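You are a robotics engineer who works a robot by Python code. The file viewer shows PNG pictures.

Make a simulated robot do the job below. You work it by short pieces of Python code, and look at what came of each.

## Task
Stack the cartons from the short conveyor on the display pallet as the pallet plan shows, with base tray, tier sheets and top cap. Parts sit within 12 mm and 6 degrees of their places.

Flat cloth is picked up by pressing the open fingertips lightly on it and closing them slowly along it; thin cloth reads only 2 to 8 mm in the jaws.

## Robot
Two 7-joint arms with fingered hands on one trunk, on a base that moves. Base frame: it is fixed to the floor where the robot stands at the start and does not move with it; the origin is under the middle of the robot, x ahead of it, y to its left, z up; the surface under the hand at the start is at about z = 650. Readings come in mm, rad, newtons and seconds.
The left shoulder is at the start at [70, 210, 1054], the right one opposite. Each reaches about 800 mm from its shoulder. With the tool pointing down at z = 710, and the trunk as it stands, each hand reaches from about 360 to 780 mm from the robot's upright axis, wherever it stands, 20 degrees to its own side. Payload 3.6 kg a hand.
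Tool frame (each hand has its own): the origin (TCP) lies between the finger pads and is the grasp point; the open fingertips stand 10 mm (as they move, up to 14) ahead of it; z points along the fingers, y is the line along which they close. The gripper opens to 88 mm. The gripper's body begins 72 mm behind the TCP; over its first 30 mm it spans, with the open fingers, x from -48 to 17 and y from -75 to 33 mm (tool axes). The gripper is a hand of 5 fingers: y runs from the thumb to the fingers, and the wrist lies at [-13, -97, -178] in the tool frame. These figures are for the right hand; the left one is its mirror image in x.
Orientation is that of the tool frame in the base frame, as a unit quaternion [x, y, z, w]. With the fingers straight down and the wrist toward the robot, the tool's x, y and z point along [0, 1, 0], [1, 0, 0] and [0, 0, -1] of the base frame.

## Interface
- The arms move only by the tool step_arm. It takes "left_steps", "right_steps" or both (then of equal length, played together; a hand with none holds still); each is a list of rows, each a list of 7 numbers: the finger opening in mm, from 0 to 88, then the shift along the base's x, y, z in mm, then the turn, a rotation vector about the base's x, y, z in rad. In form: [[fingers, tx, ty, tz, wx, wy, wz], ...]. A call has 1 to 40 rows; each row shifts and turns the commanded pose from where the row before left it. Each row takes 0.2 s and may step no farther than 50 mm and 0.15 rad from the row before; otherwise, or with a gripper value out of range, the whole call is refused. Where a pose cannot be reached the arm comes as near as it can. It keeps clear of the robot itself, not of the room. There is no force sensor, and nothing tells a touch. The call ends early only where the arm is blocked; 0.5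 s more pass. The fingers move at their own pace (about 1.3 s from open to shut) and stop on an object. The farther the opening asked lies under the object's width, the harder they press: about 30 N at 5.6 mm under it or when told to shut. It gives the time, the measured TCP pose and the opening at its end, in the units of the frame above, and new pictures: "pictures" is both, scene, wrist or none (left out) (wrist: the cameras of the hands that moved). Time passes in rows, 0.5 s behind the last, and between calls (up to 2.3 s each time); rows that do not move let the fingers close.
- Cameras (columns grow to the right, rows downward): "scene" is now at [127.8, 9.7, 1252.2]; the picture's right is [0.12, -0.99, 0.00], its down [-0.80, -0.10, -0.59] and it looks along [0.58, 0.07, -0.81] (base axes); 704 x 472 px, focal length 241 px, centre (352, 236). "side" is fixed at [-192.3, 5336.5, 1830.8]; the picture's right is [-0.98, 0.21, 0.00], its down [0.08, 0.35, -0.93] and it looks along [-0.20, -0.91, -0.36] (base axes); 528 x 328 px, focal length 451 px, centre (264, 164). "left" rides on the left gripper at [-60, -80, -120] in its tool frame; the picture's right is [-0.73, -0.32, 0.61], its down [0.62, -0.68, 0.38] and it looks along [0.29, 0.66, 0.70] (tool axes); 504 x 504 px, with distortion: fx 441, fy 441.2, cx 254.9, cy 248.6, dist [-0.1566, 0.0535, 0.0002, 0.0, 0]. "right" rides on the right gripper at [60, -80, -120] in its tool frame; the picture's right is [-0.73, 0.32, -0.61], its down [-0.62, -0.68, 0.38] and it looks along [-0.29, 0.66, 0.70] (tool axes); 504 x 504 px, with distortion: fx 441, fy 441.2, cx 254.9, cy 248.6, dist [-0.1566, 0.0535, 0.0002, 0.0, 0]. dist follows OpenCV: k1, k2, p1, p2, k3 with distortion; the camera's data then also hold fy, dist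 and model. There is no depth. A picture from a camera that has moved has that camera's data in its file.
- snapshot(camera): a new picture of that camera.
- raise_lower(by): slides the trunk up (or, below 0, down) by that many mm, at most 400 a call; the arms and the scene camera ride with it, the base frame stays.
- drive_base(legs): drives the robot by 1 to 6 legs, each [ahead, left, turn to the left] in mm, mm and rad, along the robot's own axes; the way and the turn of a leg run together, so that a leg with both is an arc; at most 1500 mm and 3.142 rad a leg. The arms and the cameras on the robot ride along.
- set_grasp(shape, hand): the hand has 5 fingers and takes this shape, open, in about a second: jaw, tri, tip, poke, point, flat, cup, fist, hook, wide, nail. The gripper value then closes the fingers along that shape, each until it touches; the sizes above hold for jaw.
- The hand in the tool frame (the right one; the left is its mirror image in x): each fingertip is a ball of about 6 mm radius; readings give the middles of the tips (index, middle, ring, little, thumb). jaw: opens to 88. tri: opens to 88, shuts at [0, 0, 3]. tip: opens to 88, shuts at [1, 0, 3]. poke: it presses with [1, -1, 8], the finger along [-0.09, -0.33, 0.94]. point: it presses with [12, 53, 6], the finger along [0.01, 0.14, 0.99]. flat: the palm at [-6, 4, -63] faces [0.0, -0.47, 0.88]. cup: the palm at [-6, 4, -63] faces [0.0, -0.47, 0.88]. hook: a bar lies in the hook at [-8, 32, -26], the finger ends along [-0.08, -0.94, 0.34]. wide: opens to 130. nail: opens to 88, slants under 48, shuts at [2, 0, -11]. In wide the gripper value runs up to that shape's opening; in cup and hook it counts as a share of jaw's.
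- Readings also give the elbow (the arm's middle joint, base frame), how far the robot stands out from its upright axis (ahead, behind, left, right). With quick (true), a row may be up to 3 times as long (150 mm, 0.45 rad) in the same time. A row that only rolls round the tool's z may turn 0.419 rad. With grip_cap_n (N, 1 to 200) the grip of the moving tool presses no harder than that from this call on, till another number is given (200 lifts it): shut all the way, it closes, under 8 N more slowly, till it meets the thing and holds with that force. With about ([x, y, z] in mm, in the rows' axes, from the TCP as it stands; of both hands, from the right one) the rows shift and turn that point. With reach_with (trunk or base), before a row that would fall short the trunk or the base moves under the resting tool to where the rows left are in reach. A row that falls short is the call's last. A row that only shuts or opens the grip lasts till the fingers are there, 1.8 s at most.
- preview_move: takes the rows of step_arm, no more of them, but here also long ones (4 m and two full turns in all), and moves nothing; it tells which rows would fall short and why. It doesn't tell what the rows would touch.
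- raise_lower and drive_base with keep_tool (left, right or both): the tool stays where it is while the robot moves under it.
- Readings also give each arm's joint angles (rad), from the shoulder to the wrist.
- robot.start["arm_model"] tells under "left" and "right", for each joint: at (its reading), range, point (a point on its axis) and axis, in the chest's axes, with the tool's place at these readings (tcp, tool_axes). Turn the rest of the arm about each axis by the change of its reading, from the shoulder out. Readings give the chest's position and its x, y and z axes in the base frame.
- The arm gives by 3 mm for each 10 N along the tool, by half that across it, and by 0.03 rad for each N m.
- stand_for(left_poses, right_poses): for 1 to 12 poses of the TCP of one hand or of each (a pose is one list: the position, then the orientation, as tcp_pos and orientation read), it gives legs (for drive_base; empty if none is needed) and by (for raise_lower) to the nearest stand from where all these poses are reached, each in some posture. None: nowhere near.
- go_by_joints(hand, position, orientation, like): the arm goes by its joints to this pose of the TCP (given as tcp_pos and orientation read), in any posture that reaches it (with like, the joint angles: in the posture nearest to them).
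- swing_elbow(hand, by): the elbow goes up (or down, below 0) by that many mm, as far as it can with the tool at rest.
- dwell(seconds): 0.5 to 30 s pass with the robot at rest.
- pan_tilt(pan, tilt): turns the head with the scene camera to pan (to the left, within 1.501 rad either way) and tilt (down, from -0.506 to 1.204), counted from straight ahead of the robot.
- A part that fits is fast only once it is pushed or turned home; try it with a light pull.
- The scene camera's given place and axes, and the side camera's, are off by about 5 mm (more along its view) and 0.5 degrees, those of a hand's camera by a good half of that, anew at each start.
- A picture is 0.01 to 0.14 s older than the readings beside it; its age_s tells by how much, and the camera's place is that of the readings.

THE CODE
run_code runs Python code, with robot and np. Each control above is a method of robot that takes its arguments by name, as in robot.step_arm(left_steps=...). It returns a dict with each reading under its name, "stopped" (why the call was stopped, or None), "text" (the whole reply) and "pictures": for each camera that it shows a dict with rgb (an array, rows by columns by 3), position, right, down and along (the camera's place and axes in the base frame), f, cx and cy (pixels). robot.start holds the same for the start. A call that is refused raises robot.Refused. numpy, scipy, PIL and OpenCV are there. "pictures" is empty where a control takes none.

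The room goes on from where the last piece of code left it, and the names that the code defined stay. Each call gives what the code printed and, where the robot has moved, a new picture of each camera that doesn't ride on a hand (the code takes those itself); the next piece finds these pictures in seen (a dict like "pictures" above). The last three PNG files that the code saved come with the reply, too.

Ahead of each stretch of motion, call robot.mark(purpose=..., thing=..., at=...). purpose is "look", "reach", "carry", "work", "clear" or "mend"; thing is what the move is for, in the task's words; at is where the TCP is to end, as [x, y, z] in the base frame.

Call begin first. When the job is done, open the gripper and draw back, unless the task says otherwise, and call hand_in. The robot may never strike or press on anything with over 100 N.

Request:
begin()

```text
The code runs in /workdir/runs/start0.
time: 0.0
left_tcp_pos: [446.0, 351.5, 970.8]
left_orientation: [0.707, 0.707, -0.001, 0.0]
left_opening: 87.5
left_shape: jaw
left_fingertips: [[-5.0, 49.3, 1.5], [9.2, 50.2, 3.0], [23.2, 50.1, 0.4], [35.7, 47.4, -16.3], [0.1, -49.2, 1.3]]
left_joint angles: [0.88, 1.477, -0.497, 2.168, 1.344, -1.407, 0.649]
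left_elbow: [118.7, 511.0, 1043.4]
right_tcp_pos: [528.4, -136.1, 978.1]
right_orientation: [0.708, 0.707, -0.001, 0.0]
right_opening: 87.7
right_shape: jaw
right_fingertips: [[4.7, 49.1, 2.3], [-9.6, 49.7, 3.1], [-23.1, 50.3, 0.4], [-35.8, 48.6, -16.1], [0.4, -49.6, 1.1]]
right_joint angles: [1.887, 0.791, -1.611, 1.974, -1.897, 1.412, -1.927]
right_elbow: [293.5, -407.9, 1124.8]
trunk travel left (down, up): [-589.0, 351.0]
robot x, y, heading: [3.1, 0.8, 0.002]
stands out: [592.0, 267.0, 584.0, 469.0]
chest position: [2.4, 0.4, 1053.8]
chest axes: [[1.0, 0.0, -0.0023], [0.0, 1.0, -0.0007], [0.0023, 0.0007, 1.0]]
head pan, tilt: [0.119, 0.941]
at 0 s; pictures: scene, side
```

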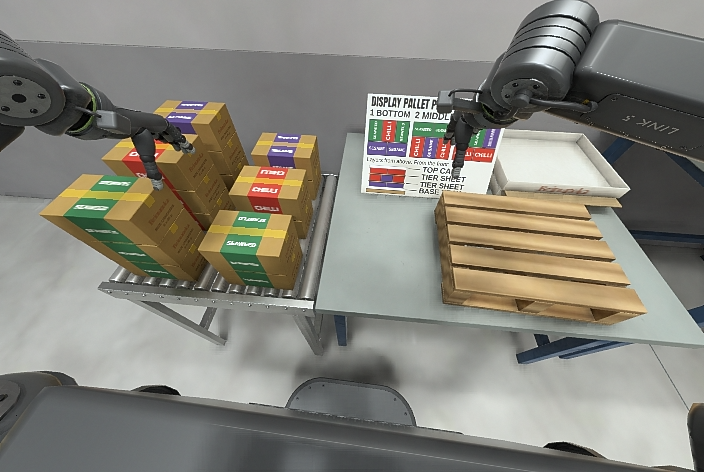

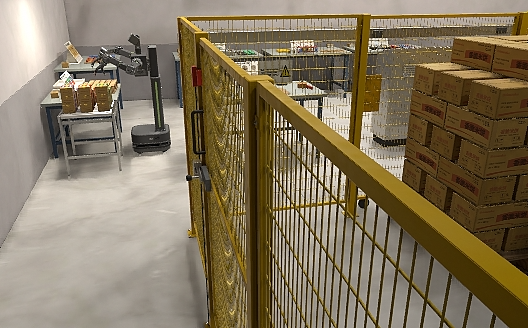

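```python
from PIL import Image
import json
print(robot.start.keys())
print(robot.start["arm_model"])
def save(p,name,scale=1,crop=None):
    im=Image.fromarray(p['rgb'])
    if crop: im=im.crop(crop)
    if scale!=1: im=im.resize((int(im.width*scale),int(im.height*scale)),Image.LANCZOS)
    im.save(name)
s=robot.snapshot(camera="scene")['pictures']['scene']
print({k:v for k,v in s.items() if k!='rgb'})
save(s,'a.png',4,(340,70,680,340))
r=robot.snapshot(camera="right")['pictures']['right']
l=robot.snapshot(camera="left")['pictures']['left']
print({k:v for k,v in r.items() if k!='rgb'})
save(r,'r.png',2);save(l,'l.png',2)
```

```text
dict_keys(['stopped', 'text', 'time', 'left_tcp_pos', 'left_orientation', 'left_opening', 'left_shape', 'left_fingertips', 'left_joint angles', 'left_elbow', 'right_tcp_pos', 'right_orientation', 'right_opening', 'right_shape', 'right_fingertips', 'right_joint angles', 'right_elbow', 'trunk travel left (down, up)', 'robot x, y, heading', 'stands out', 'chest position', 'chest axes', 'head pan, tilt', 'pictures', 'arm_model'])
{'left': {'at': [0.88034, 1.47742, -0.49812, 2.16805, 1.34478, -1.40674, 0.64979], 'range': [[-1.15192, 2.96706], [-0.40143, 2.56563], [-2.56563, 2.56563], [0.03491, 2.51327], [-2.86234, 2.86234], [-1.41372, 1.41372], [-3.00197, 3.00197]], 'point': [[67.5, 141.6, 0.4], [67.5, 209.5, 0.5], [74.2, 301.2, -4.9], [116.6, 513.7, -6.5], [201.0, 481.3, 30.3], [344.5, 363.1, 98.5], [377.7, 363.1, 54.7]], 'axis': [[0.0, -1.0, -0.0007], [0.635, -0.0006, 0.7725], [-0.0721, -0.9957, 0.0585], [0.3723, -0.0813, -0.9246], [-0.7246, 0.597, -0.3443], [-0.4817, -0.796, -0.3664], [-0.6045, -0.0008, 0.7966]], 'slides': [False, False, False, False, False, False, False], 'tcp': [442.0, 350.6, -79.0], 'tool_axes': [[-0.0002, 1.0, 0.0008], [1.0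, 0.0002, 0.0034], [0.0034, 0.0008, -1.0]]}, 'right': {'at': [1.88583, 0.78994, -1.61111, 1.97309, -1.89717, 1.41215, -1.92754], 'range': [[-1.15192, 2.96706], [-0.40143, 2.56563], [-2.56563, 2.56563], [0.03491, 2.51327], [-2.86234, 2.86234], [-1.41372, 1.41372], [-3.00197, 3.00197]], 'point': [[67.5, -143.1, 0.2], [67.5, -211.0, 0.2], [129.1, -276.4, 20.3], [292.7, -408.5, 72.7], [352.9, -333.3, 88.5], [426.2, -150.1, 104.9], [459.5, -150.1, 61.1]], 'axis': [[0.0, -1.0, -0.0007], [0.3121, 0.0007, -0.95], [0.6687, -0.7105, 0.2192], [-0.2847, 0.0277, 0.9582], [0.3702, 0.9252, 0.0832], [-0.7463, 0.3496, -0.5664], [0.6047, 0.0005, -0.7965]], 'slides': [False, False, False, False, False, False, False], 'tcp': [523.7, -137.4, -72.5], 'tool_axes': [[0.0, 1.0, 0.0007], [1.0, 0.0, 0.0036], [0.0036, 0.0007, -1.0]]}}
{'position': array([ 127.8,    9.7, 1252.2]), 'right': array([ 1.177e-01, -9.931e-01,  4.000e-04]), 'down': array([-0.8033, -0.0954, -0.5879]), 'along': array([ 0.5839,  0.0688, -0.8089]), 'f': 240.9, 'cx': 352.0, 'cy': 236.0, 'age_s': 0.048}
{'position': array([ 447.7,  -76. , 1099. ]), 'right': array([ 0.3229, -0.7262,  0.6068]), 'down': array([-0.6821, -0.6231, -0.3828]), 'along': array([ 0.6561, -0.2902, -0.6965]), 'f': 441.0, 'cx': 254.9, 'cy': 248.6, 'fy': 441.2, 'dist': array([-0.1566,  0.0535,  0.0002,  0.    ,  0.    ]), 'model': 'radial', 'age_s': 0.049}
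at 0 s; pictures: a.png, r.png, l.png
```

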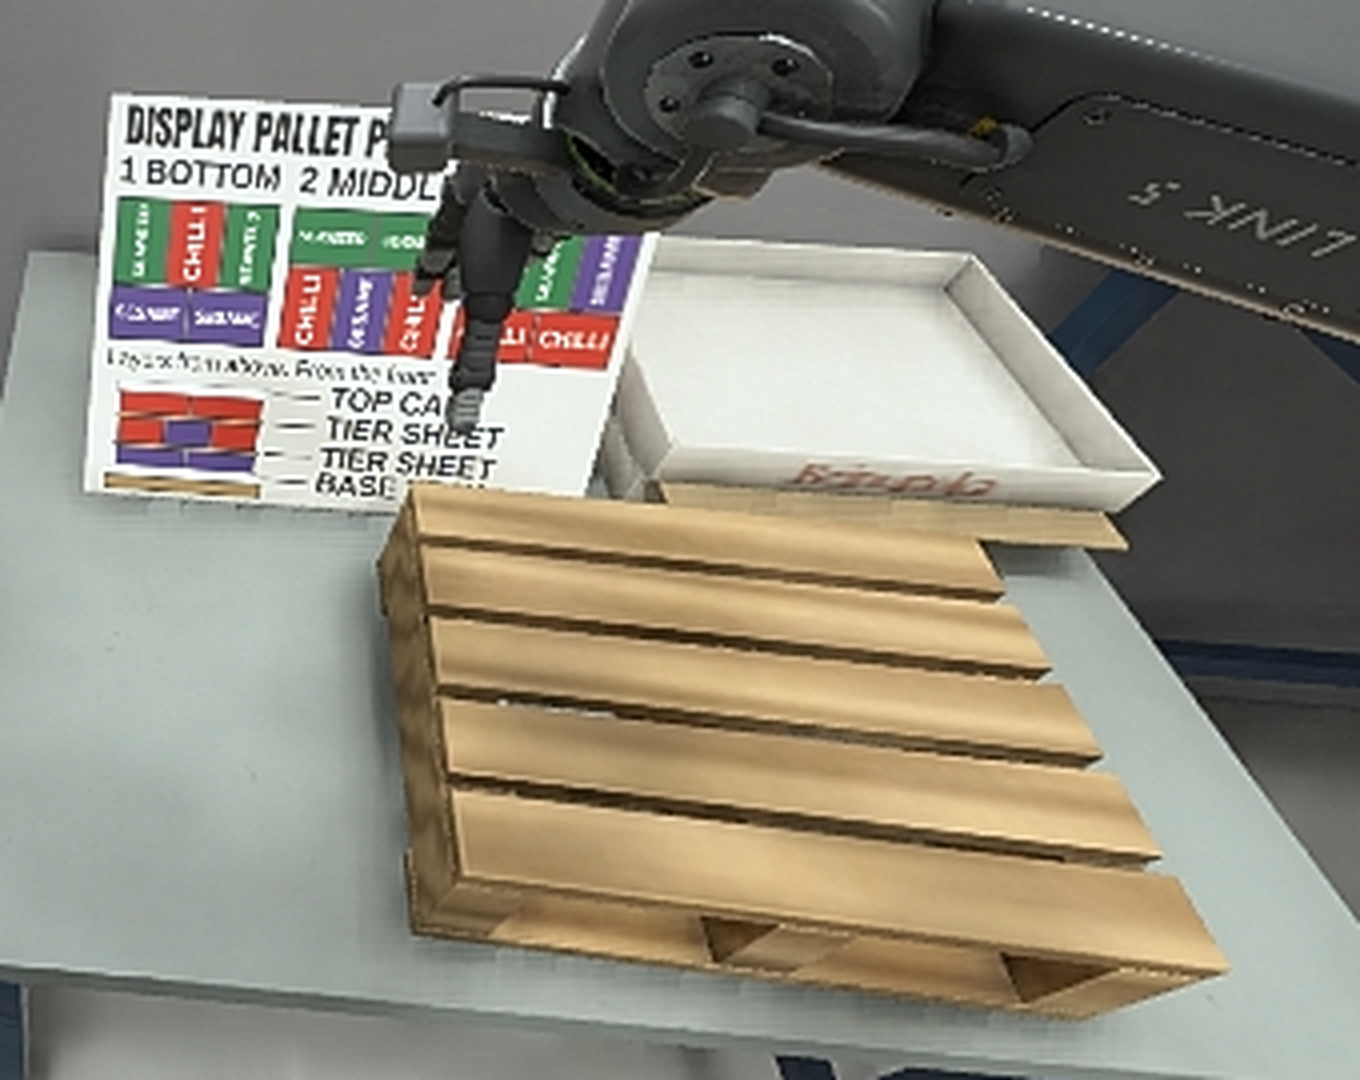

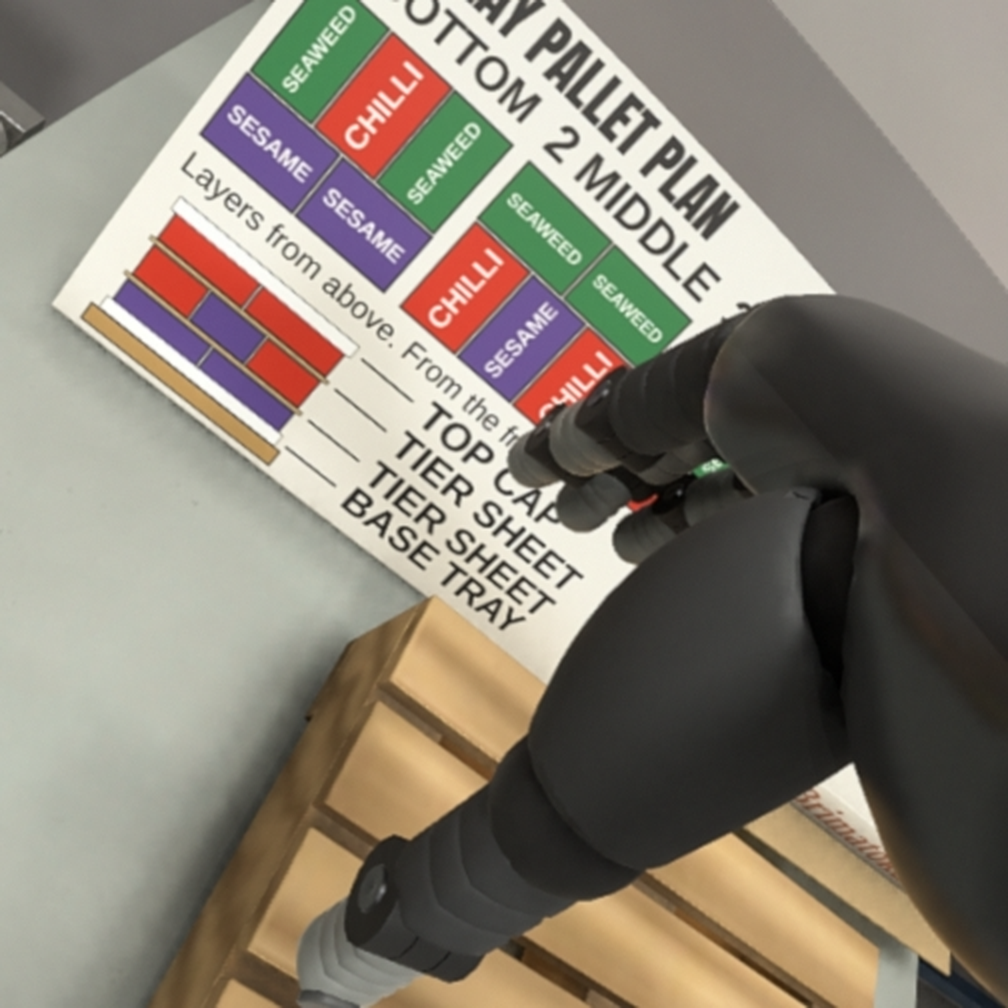

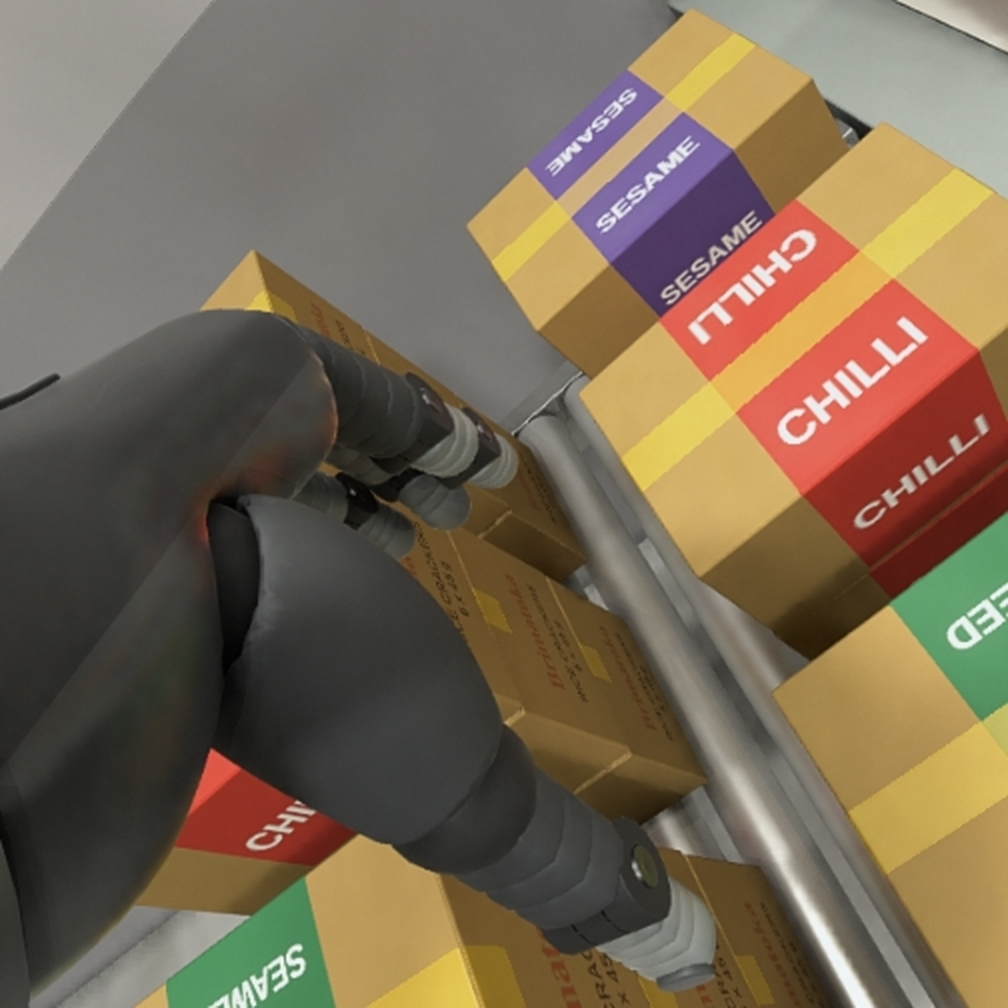

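```python
save(s,'a.png',4,(20,80,360,370))
sd=robot.snapshot(camera="side")['pictures']['side']
save(sd,'b.png',7,(30,20,200,190))
save(s,'c.png',10,(420,100,520,200))
```

```text
at 0 s; pictures: a.png, b.png, c.png
```

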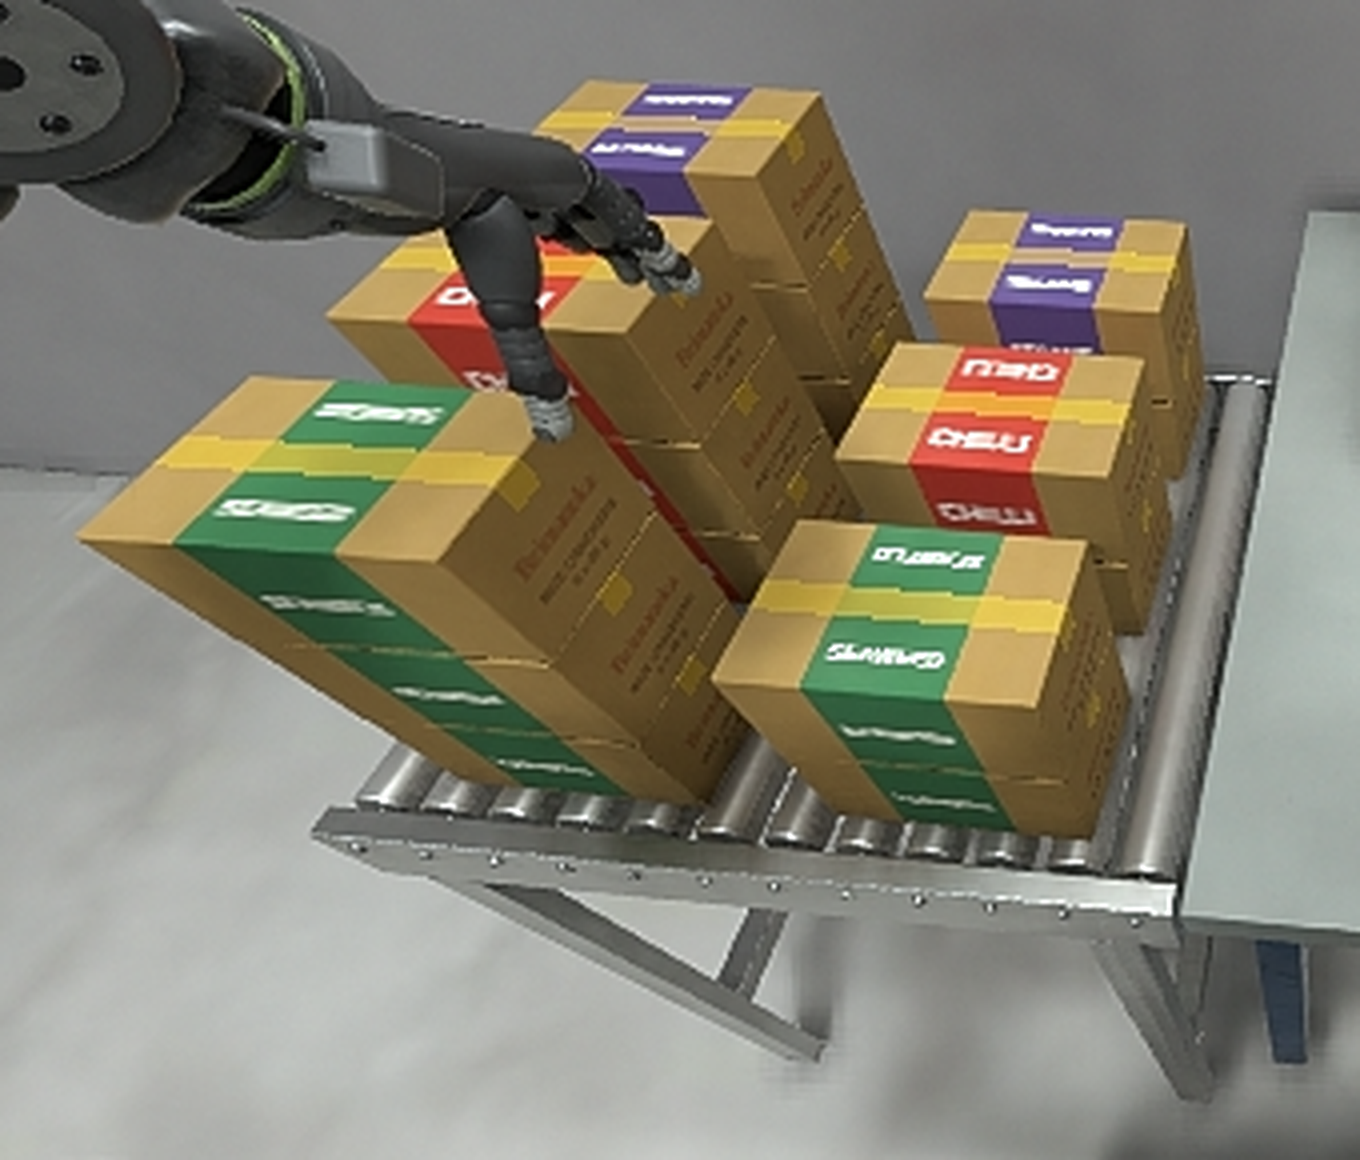

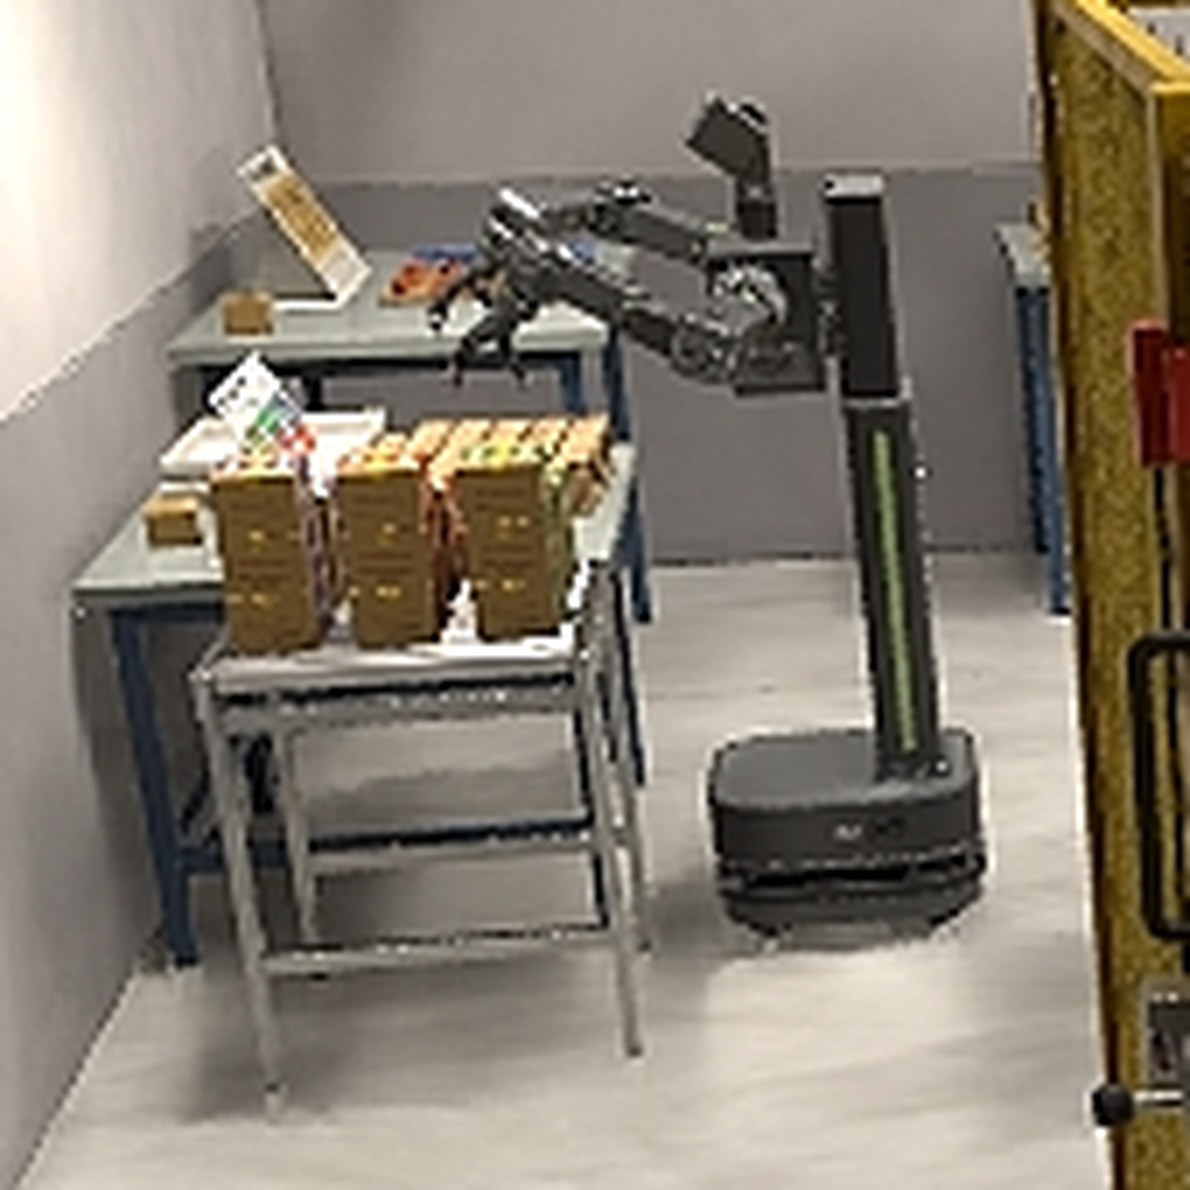

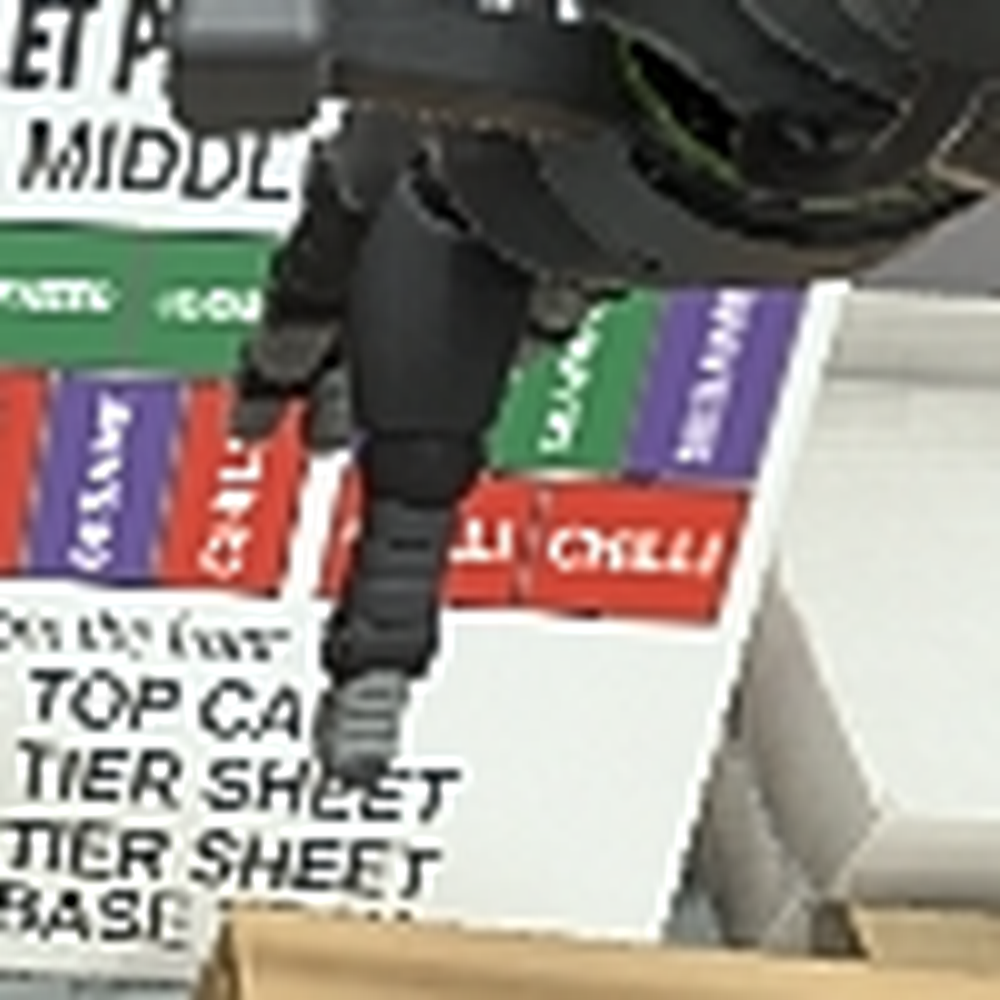

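```python
import cv2
from scipy.spatial.transform import Rotation as Rot
np.set_printoptions(precision=1,suppress=True,linewidth=160)
def ray(p,u,v):
    if 'dist' in p and p['dist'] is not None:
        K=np.array([[p['f'],0,p['cx']],[0,p.get('fy',p['f']),p['cy']],[0,0,1]])
        xy=cv2.undistortPointsIter(np.array([[[u,v]]],float),K,np.array(p['dist']),None,None,(3,50,1e-9))[0,0]
    else:
        xy=np.array([(u-p['cx'])/p['f'],(v-p['cy'])/p['f']])
    d=np.array(p['right'])*xy[0]+np.array(p['down'])*xy[1]+np.array(p['along'])
    return np.array(p['position'],float),d/np.linalg.norm(d)
def onz(p,u,v,z):
    o,d=ray(p,u,v); return o+d*(z-o[2])/d[2]
def proj(p,X):
    X=np.atleast_2d(X)-np.array(p['position'])
    x=X@p['right'];y=X@p['down'];z=X@p['along']
    x=x/z;y=y/z
    if 'dist' in p:
        k1,k2,p1,p2,k3=p['dist'];r2=x*x+y*y;f=1+k1*r2+k2*r2*r2
        x,y=x*f+2*p1*x*y+p2*(r2+2*x*x),y*f+p1*(r2+2*y*y)+2*p2*x*y
    return np.c_[x*p['f']+p['cx'],y*p.get('fy',p['f'])+p['cy']]
def tri(obs):
    A=np.zeros((3,3));b=np.zeros(3)
    for p,u,v in obs:
        o,d=ray(p,u,v);M=np.eye(3)-np.outer(d,d);A+=M;b+=M@o
    X=np.linalg.solve(A,b)
    return X,[np.round(proj(p,X)[0]-[u,v],1) for p,u,v in obs]
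s0,r0,l0=s,r,l
A=lambda x,y:(20+x/4-0.5,80+y/4-0.5)
B=lambda x,y:(340+x/4-0.5,70+y/4-0.5)
H=lambda x,y:(x/2-0.5,y/2-0.5)
# carton corners
print('chilli2 top back-left',tri([(s,*A(897,341)),(l,*H(580,393))]))
print('chilli2 top back-right',tri([(s,*A(1145,358)),(l,*H(884,123))]))
print('chilli2 top front-left',tri([(s,*A(835,458)),(l,*H(697,575))]))
print('ses2 top back-left',tri([(s,*A(968,210)),(l,*H(467,226))]))
print('ses2 top back-right',tri([(s,*A(1187,222)),(l,*H(692,9))]))
print('ses2 top front-left',tri([(s,*A(922,297)),(l,*H(537,331))]))
print('ses2 top front-right',tri([(s,*A(1162,310)),(l,*H(812,79))]))
print('sea2 top back-left',tri([(s,*A(798,520)),(l,*H(773,691))]))
print('ses3 top back-right',tri([(s,*A(820,91)),(l,*H(254,251))]))
print('sea3 top back-right',tri([(s,*A(565,395)),(l,*H(439,872))]))
print('pallet back-left',tri([(s,*B(413,489)),(r,*H(432,596))]))
for nm,uv in dict(table_fl=A(1180,915),table_bl=A(1310,212),tf=B(1100,1075),tr=B(1360,940),tr2=B(1085,550)).items(): print(nm,onz(s,*uv,650))
for z in (690,700,710,720):
  print(z,[onz(s,*B(*uv),z) for uv in [(413,489),(980,541),(1230,970),(462,875)]])
print([onz(s,*B(*uv),650) for uv in [(413,932),(1085,1020),(380,610)]])
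```

```text
chilli2 top back-left (array([601. , 343.8, 861.7]), [array([ 0.1, -0.2]), array([0.3, 0.5])])
chilli2 top back-right (array([625.3, 191.3, 841.9]), [array([-0. ,  0.3]), array([-0.6, -0.9])])
chilli2 top front-left (array([508.6, 346.2, 852.5]), [array([ 1.1, -1.6]), array([1.6, 7.2])])
ses2 top back-left (array([746.5, 347.6, 861.3]), [array([0.1, 1. ]), array([-2. , -2.1])])
ses2 top back-right (array([777.8, 194.5, 843.9]), [array([0. , 1.1]), array([-2. , -2.3])])
ses2 top front-left (array([647.7, 345.5, 860.5]), [array([-0. ,  0.1]), array([-0.3, -0.4])])
ses2 top front-right (array([676.1, 191.5, 841.1]), [array([-0.1,  0.7]), array([-1.4, -2. ])])
sea2 top back-left (array([462.2, 346.8, 849.9]), [array([ 2.1, -2. ]), array([ 0.8, 10.8])])
ses3 top back-right (array([745.6, 423.2, 937.2]), [array([1. , 2.6]), array([-6. , -3.6])])
sea3 top back-right (array([429.7, 396.8, 957.4]), [array([ 0.8, -0.2]), array([-1.3,  3. ])])
pallet back-left (array([ 698.3, -205.9,  737.7]), [array([ 1.4, -0.1]), array([-3.2, -2.1])])
table_fl [326.2 128.7 650. ]
table_bl [1130.8  150.9  650. ]
tf [ 339.1 -590.1  650. ]
tr [ 446. -798.  650.]
tr2 [ 786.6 -795.5  650. ]
690 [array([ 750.2, -221.2,  690. ]), array([ 743.3, -663.9,  690. ]), array([ 396.3, -656.3,  690. ]), array([ 404. , -216.4,  690. ])]
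700 [array([ 739.1, -217.1,  700. ]), array([ 732.4, -651.9,  700. ]), array([ 391.5, -644.5,  700. ]), array([ 399.1, -212.4,  700. ])]
710 [array([ 728.1, -213. ,  710. ]), array([ 721.4, -639.9,  710. ]), array([ 386.7, -632.6,  710. ]), array([ 394.2, -208.3,  710. ])]
720 [array([ 717. , -208.9,  720. ]), array([ 710.5, -627.9,  720. ]), array([ 381.9, -620.8,  720. ]), array([ 389.3, -204.3,  720. ])]
[array([ 379.9, -196. ,  650. ]), array([ 371.9, -597.5,  650. ]), array([ 649.4, -196.9,  650. ])]
at 0 s; pictures: none, as the robot has not moved
```

```python
import time
robot.mark(purpose="look",thing="base tray, tier sheets and top cap",at=[528,-136,978])
R=robot.pan_tilt(pan=-0.7,tilt=0.85)
s1=R['pictures']['scene']
print(R['text'])
print({k:v for k,v in s1.items() if k!='rgb'})
save(s1,'a.png',2)
```

```text
time: 1.6
left_tcp_pos: [446.3, 351.0, 971.0]
left_orientation: [0.707, 0.707, -0.001, 0.0]
left_opening: 87.5
left_shape: jaw
left_fingertips: [[-5.0, 49.3, 1.5], [9.2, 50.2, 3.0], [23.2, 50.1, 0.4], [35.7, 47.4, -16.3], [0.1, -49.2, 1.3]]
left_joint angles: [0.883, 1.473, -0.497, 2.166, 1.344, -1.412, 0.649]
left_elbow: [120.2, 514.0, 1045.3]
right_tcp_pos: [528.3, -136.3, 977.9]
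right_orientation: [0.708, 0.707, -0.001, 0.0]
right_opening: 87.7
right_shape: jaw
right_fingertips: [[4.7, 49.1, 2.3], [-9.6, 49.7, 3.1], [-23.1, 50.3, 0.4], [-35.8, 48.6, -16.1], [0.4, -49.6, 1.1]]
right_joint angles: [1.885, 0.791, -1.611, 1.972, -1.897, 1.414, -1.929]
right_elbow: [293.5, -407.9, 1124.8]
trunk travel left (down, up): [-589.0, 351.0]
robot x, y, heading: [3.1, 0.8, 0.002]
stands out: [592.0, 267.0, 584.0, 469.0]
chest position: [2.4, 0.3, 1053.8]
chest axes: [[1.0, 0.0, -0.0023], [0.0, 1.0, -0.0007], [0.0023, 0.0007, 1.0]]
head pan, tilt: [-0.7, 0.85]
{'position': array([ 114.5,  -51. , 1259.3]), 'right': array([-0.6, -0.8,  0. ]), 'down': array([-0.6,  0.5, -0.7]), 'along': array([ 0.5, -0.4, -0.8]), 'f': 240.9, 'cx': 352.0, 'cy': 236.0, 'age_s': 0.038}
at 2 s; pictures: scene, side, a.png
```

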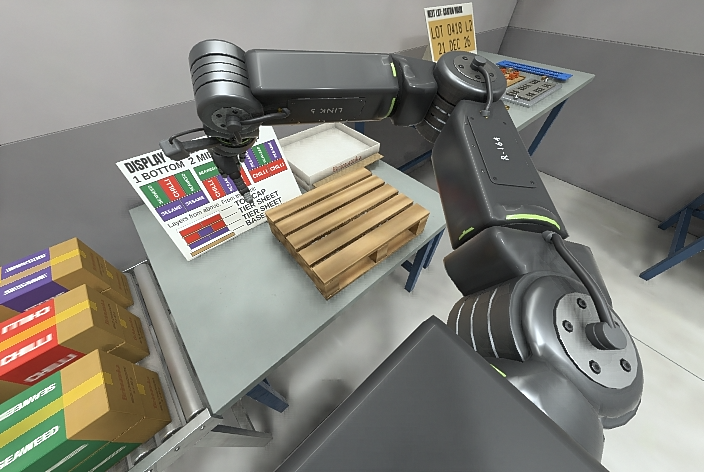

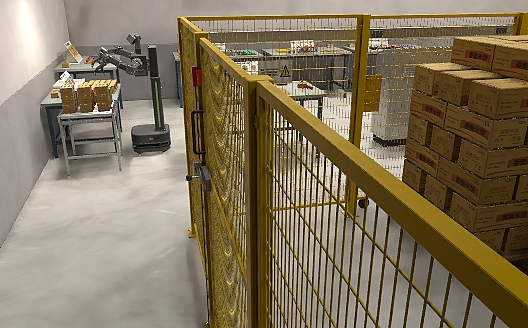

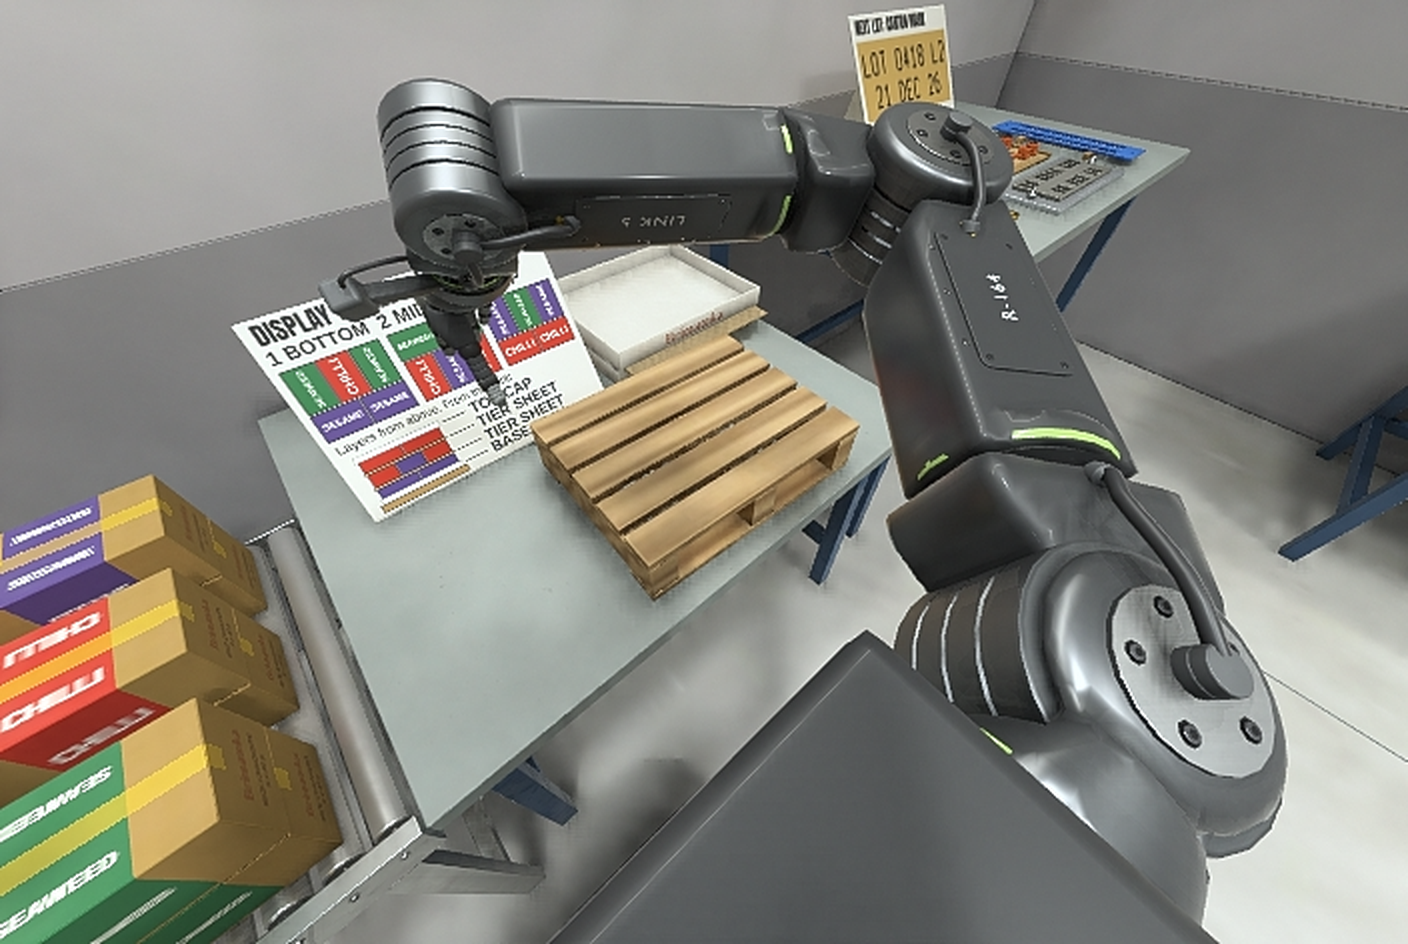

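```python
np.set_printoptions(precision=3,suppress=True,linewidth=160)
print('leg R',onz(s1,*H(818,582),0),'leg L',onz(s1,*H(565,822),0), onz(s0,341,345,0), onz(s0,520,363,0))
print('conv leg',onz(s0,*A(1200,1098),0),onz(s0,*A(820,1058),0))
print('other table leg',onz(s1,*H(1285,557),0))
print('table',onz(s1,*H(425,828),650),onz(s1,*H(258,420),650),onz(s1,*H(890,447),650))
save(s1,'a.png',8,(270,110,440,220))
for z in (740,760,780,800):
  print(z,[onz(s,*B(*uv),z).round() for uv in [(672,441),(1161,477),(975,254)]])
for z in (700,720,740):
  print(z,[onz(s,*B(*uv),z).round() for uv in [(668,503),(1128,548)]])
```

```text
leg R [ 424.56  -744.072    0.   ] leg L [394.062  99.203   0.   ] [378.323  92.388   0.   ] [ 399.263 -744.904   -0.   ]
conv leg [327.048 187.84    0.   ] [316.295 653.666   0.   ]
other table leg [ -428.399 -1889.433     0.   ]
table [337.336 133.429 650.   ] [1155.474  155.341  650.   ] [ 358.752 -685.604  650.   ]
740 [array([ 774., -410.,  740.]), array([ 776., -772.,  740.]), array([1084., -766.,  740.])]
760 [array([ 749., -393.,  760.]), array([ 751., -741.,  760.]), array([1047., -736.,  760.])]
780 [array([ 724., -377.,  780.]), array([ 725., -711.,  780.]), array([1010., -705.,  780.])]
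800 [array([ 699., -361.,  800.]), array([ 700., -680.,  800.]), array([ 972., -675.,  800.])]
700 [array([ 747., -420.,  700.]), array([ 738., -763.,  700.])]
720 [array([ 725., -405.,  720.]), array([ 716., -735.,  720.])]
740 [array([ 702., -389.,  740.]), array([ 694., -707.,  740.])]
at 2 s; pictures: a.png
```

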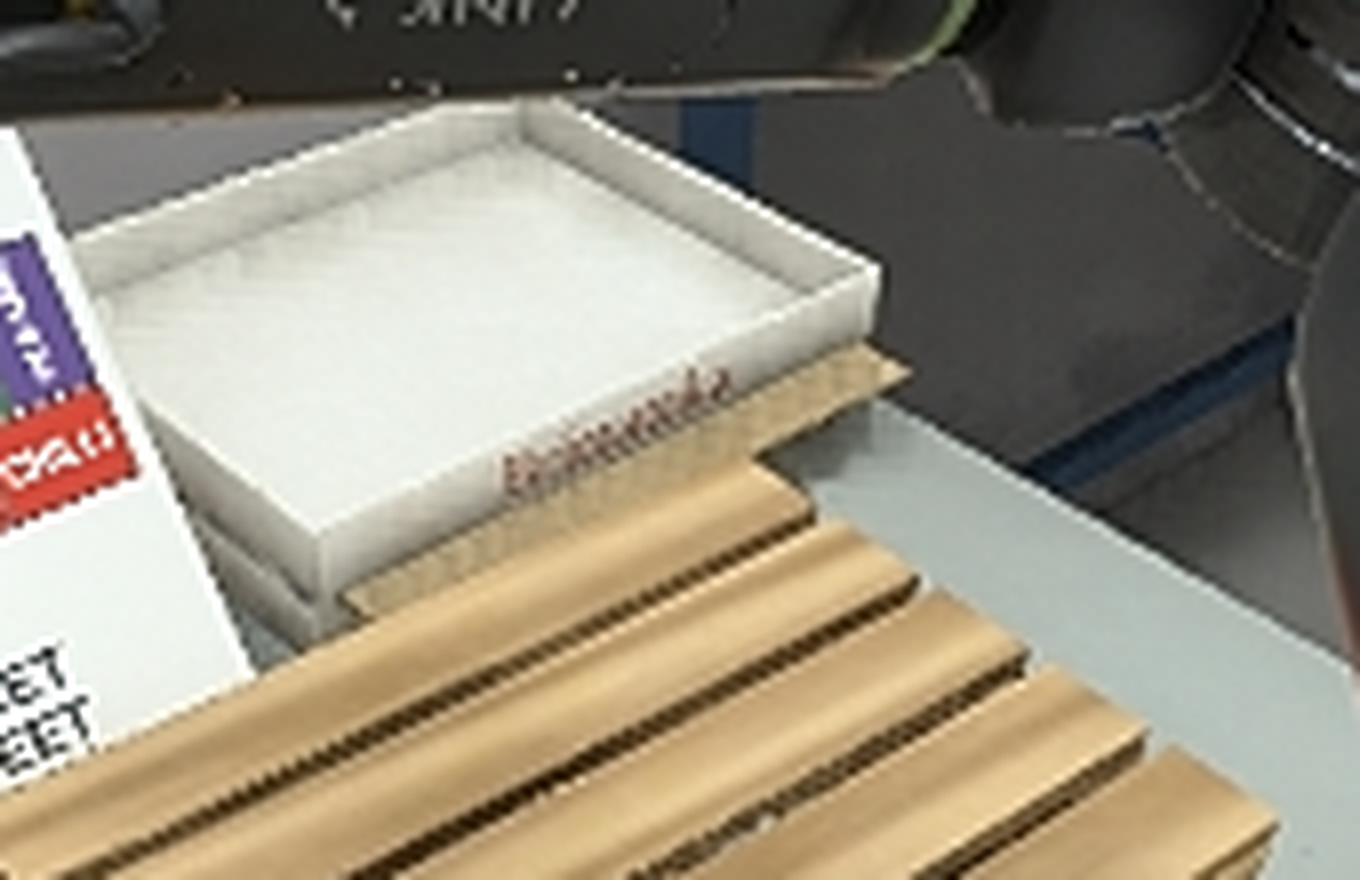

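```python
Qd=[0.7071,0.7071,0,0]
print(robot.stand_for(right_poses=[[745,-560,755]+Qd,[745,-560,830]+Qd,[395,-402,750]+Qd,[395,-402,830]+Qd])['text'])
print(onz(s0,350,378,300),onz(s0,350,378,330),onz(s0,290,405,300),onz(s0,415,420,300))
sd=seen['side']
print(proj(sd,[[0,0,0],[267,0,0],[267,0,300],[-267,0,300]]))
help(robot.step_arm)
```

```text
legs: [[225.0, -300.0, 0.0]]
by: 200.0
[217.967  26.85  300.   ] [215.126  26.31  330.   ] [120.054 210.414 300.   ] [ 128.647 -189.987  300.   ]
[[154.96  150.655]
 [132.254 152.234]
 [129.569 128.316]
 [175.497 125.593]]
Help on function call in module __main__:

call(**given)
at 2 s; pictures: scene, side
```

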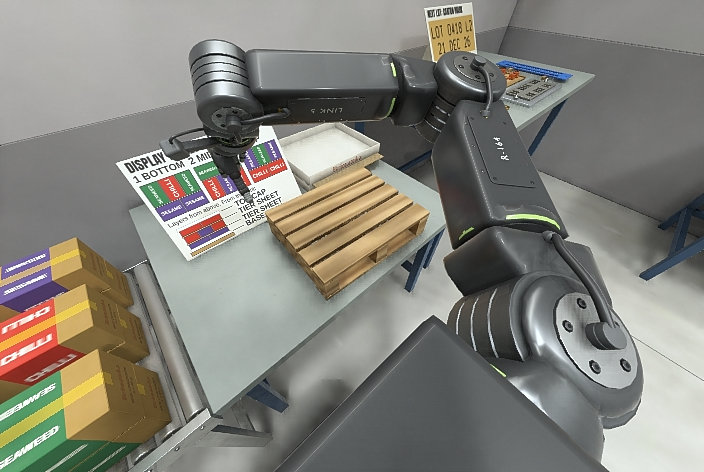

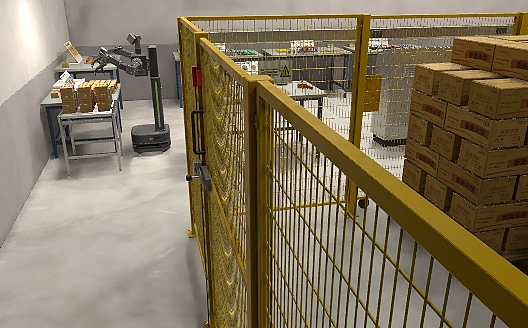

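```python
from scipy.optimize import least_squares
AM=robot.start['arm_model']
def rodr(a,t):
    K=np.array([[0,-a[2],a[1]],[a[2],0,-a[0]],[-a[1],a[0],0]])
    return np.eye(3)+np.sin(t)*K+(1-np.cos(t))*K@K
MD={}
for h in ('left','right'):
    m=AM[h];ax=np.array(m['axis']);ax/=np.linalg.norm(ax,axis=1)[:,None]
    MD[h]=dict(ax=ax,pt=np.array(m['point']),at=np.array(m['at']),rg=np.array(m['range']),tcp=np.array(m['tcp']),R=Rot.from_matrix(np.array(m['tool_axes']).T).as_matrix())
def fk(h,q,full=False):
    m=MD[h];R=np.eye(3);t=np.zeros(3);pts=[];axs=[]
    for i in range(7):
        pts.append(R@m['pt'][i]+t);axs.append(R@m['ax'][i])
        Ri=rodr(m['ax'][i],q[i]-m['at'][i]);ti=m['pt'][i]-Ri@m['pt'][i]
        t=R@ti+t;R=R@Ri
    if full: return R@m['tcp']+t,R@m['R'],np.array(pts),np.array(axs)
    return R@m['tcp']+t,R@m['R']
def ik(h,p,Rt,q0,margin=0.03,iters=60,center=0.0):
    rg=MD[h]['rg'];lo=rg[:,0]+margin;hi=rg[:,1]-margin
    q=np.clip(np.array(q0,float),lo,hi)
    for it in range(iters):
        P,R,pts,axs=fk(h,q,True)
        e=np.r_[(p-P)/300,Rot.from_matrix(Rt@R.T).as_rotvec()]
        if np.linalg.norm(e)<2e-4: break
        J=np.vstack([np.cross(axs,P-pts).T/300,axs.T])
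        free=np.ones(7,bool)
        for k in range(3):
            Jf=J*free
            dq=Jf.T@np.linalg.solve(Jf@Jf.T+1e-3*np.eye(6),e)
            bad=((q<=lo+1e-9)&(dq<0))|((q>=hi-1e-9)&(dq>0))
            if not bad.any(): break
            free&=~bad
        n=np.abs(dq).max()
        if n>0.4: dq*=0.4/n
        q=np.clip(q+dq,lo,hi)
    return q,np.linalg.norm(e[:3])*300,np.linalg.norm(e[3:])
def Rdown(yaw=0,pitch=0,roll=0):
    # yaw about base z; pitch>0 tips fingers toward tool +y (forward); roll about closing axis
    R0=np.array([[0,1,0],[1,0,0],[0,0,-1.]]).T
    return rodr([0,0,1.],yaw)@rodr([0,1.,0],-pitch)@rodr([1.,0,0],roll)@R0
q0={h:np.array(robot.start[h+'_joint angles']) for h in MD}
rng=np.random.default_rng(0)
def reach(h,p,Rt,n=6,margin=0.03):
    best=None
    for k in range(n):
        qs=q0[h] if k==0 else q0[h]+rng.normal(0,0.6,7)
        q,ep,er=ik(h,np.array(p,float),Rt,qs,margin)
        if ep<1 and er<0.005: return q
    return None
t=time.time()
for yaw in (0,np.pi/2):
  for dz in (-100,-200,-300,-400,-500):
    print('yaw',round(yaw,2),'dz',dz)
    for y in (200,0,-200,-400):
        print('  y',y,''.join('#' if reach('right',[x,y,dz],Rdown(yaw),3) is not None else '.' for x in range(250,800,50)))
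print(time.time()-t)
```

```text
yaw 0 dz -100
  y 200 .######....
  y 0 .#########.
  y -200 ...########
  y -400 .########..
yaw 0 dz -200
  y 200 ...####....
  y 0 ..########.
  y -200 ....#######
  y -400 ..#######..
yaw 0 dz -300
  y 200 ...####....
  y 0 ##########.
  y -200 ...########
  y -400 #########..
yaw 0 dz -400
  y 200 ...###.....
  y 0 .########..
  y -200 ....######.
  y -400 ...######..
yaw 0 dz -500
  y 200 ..##.......
  y 0 ..######...
  y -200 ......###..
  y -400 .#######...
yaw 1.57 dz -100
  y 200 ##.#.......
  y 0 .#.#..#....
  y -200 ...........
  y -400 ...........
yaw 1.57 dz -200
  y 200 ###........
  y 0 .#.....#...
  y -200 ...........
  y -400 ...........
yaw 1.57 dz -300
  y 200 ###........
  y 0 ###........
  y -200 ...........
  y -400 ###.#......
yaw 1.57 dz -400
  y 200 ###........
  y 0 ####.......
  y -200 ......#....
  y -400 ##.........
yaw 1.57 dz -500
  y 200 ##.........
  y 0 ####.......
  y -200 #..#.......
  y -400 ##.........
22.010998725891113
at 2 s; pictures: none, as the robot has not moved
```

```python
def flip(q):
    q=np.array(q,float).copy(); q[4]+=np.pi if q[4]<0 else -np.pi; q[5]*=-1; q[6]+=np.pi if q[6]<0 else -np.pi; return q
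def reach(h,p,Rt,n=6,margin=0.03,sgn=None):
    for k in range(n):
        b=q0[h] if (sgn is None and k%2==0) or (sgn is not None and np.sign(q0[h][5])==sgn) else flip(q0[h])
        qs=b if k<2 else b+rng.normal(0,0.5,7)
        q,ep,er=ik(h,np.array(p,float),Rt,qs,margin,40)
        if ep<1 and er<0.005 and (sgn is None or np.sign(q[5])==sgn or abs(q[5])<0.3): return q
    return None
t=time.time()
for h,sg,yaws in (('right',-1,(0,np.pi/2)),('left',-1,(0,-np.pi/2))):
 for yaw in yaws:
  print(h,sg,'yaw',round(yaw,2),' x=250..750')
  for y in (200,0,-200,-400):
    yy=y if h=='right' else -y
    print('  y %5d'%yy,'   '.join('%d:'%dz+''.join('#' if reach(h,[x,yy,dz],Rdown(yaw),4,sgn=sg) is not None else '.' for x in range(250,800,50)) for dz in (-150,-300,-450)))
print(time.time()-t)
```

```text
right -1 yaw 0  x=250..750
  y   200 -150:..#####....   -300:...####....   -450:...##......
  y     0 -150:..########.   -300:##########.   -450:..#######..
  y  -200 -150:....#######   -300:...########   -450:##########.
  y  -400 -150:..########.   -300:##########.   -450:#########..
right -1 yaw 1.57  x=250..750
  y   200 -150:#######....   -300:#######....   -450:#####......
  y     0 -150:.#######...   -300:########...   -450:#######....
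  y  -200 -150:.#######...   -300:.#######...   -450:#######....
  y  -400 -150:###.#......   -300:#######....   -450:######.....
left -1 yaw 0  x=250..750
  y  -200 -150:..#####....   -300:...####....   -450:#.###......
  y     0 -150:..########.   -300:.#########.   -450:#########..
  y   200 -150:....#######   -300:...########   -450:##########.
  y   400 -150:..########.   -300:##########.   -450:#########..
left -1 yaw -1.57  x=250..750
  y  -200 -150:#######....   -300:#######....   -450:#####......
  y     0 -150:.#######...   -300:########...   -450:#######....
  y   200 -150:.#######...   -300:.#######...   -450:#######....
  y   400 -150:#####......   -300:#######....   -450:######.....
13.344889640808105
at 2 s; pictures: none, as the robot has not moved
```

```python
VIEWS={'s0':s0,'s1':s1,'r0':r0,'l0':l0}
STATE={}
def upd(R):
    global ST
    ST=R
    if R.get('stopped'): print('STOPPED',R['stopped'])
    return R
def brief(R=None):
    R=R or ST
    for h in ('left','right'):
        print(h,np.round(R[h+'_tcp_pos'],1),np.round(R[h+'_orientation'],3),'open',R[h+'_opening'],'q',np.round(R[h+'_joint angles'],2),'elb',np.round(R[h+'_elbow']))
    print('base',R['robot x, y, heading'],'chest',R['chest position'],'t',R['time'],'stopped',R['stopped'])
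def snap(cam,name):
    R=robot.snapshot(camera=cam); p=R['pictures'][cam]; p['cam']=cam; p['state']={k:v for k,v in ST.items() if k!='pictures'}; VIEWS[name]=p; return p
for k,c in (('s0','scene'),('s1','scene'),('r0','right'),('l0','left')): VIEWS[k]['cam']=c
robot.mark(purpose="reach",thing="base tray",at=[745,-560,755])
R=upd(robot.pan_tilt(pan=-0.1,tilt=0.85))
s2=snap('scene','s2')
R=upd(robot.drive_base(legs=[[55,-380,0]]))
brief()
s3=snap('scene','s3');r3=snap('right','r3');l3=snap('left','l3')
save(s3,'a.png',4,(230,70,570,360));save(r3,'r.png',2);save(l3,'l.png',2)
```

```text
left [502.5 -34.6 970.6] [ 0.709  0.705 -0.002  0.001] open 87.5 q [ 0.88  1.48 -0.5   2.17  1.35 -1.41  0.65] elb [ 178.  129. 1047.]
right [ 581.3 -523.7  978.9] [ 0.709  0.705 -0.002  0.   ] open 87.7 q [ 1.89  0.79 -1.61  1.97 -1.9   1.41 -1.93] elb [ 347. -796. 1126.]
base [56.6, -388.8, -0.008] chest [56.6, -384.9, 1053.6] t 5.5 stopped None
at 6 s; pictures: scene, side, a.png, r.png, l.png
```

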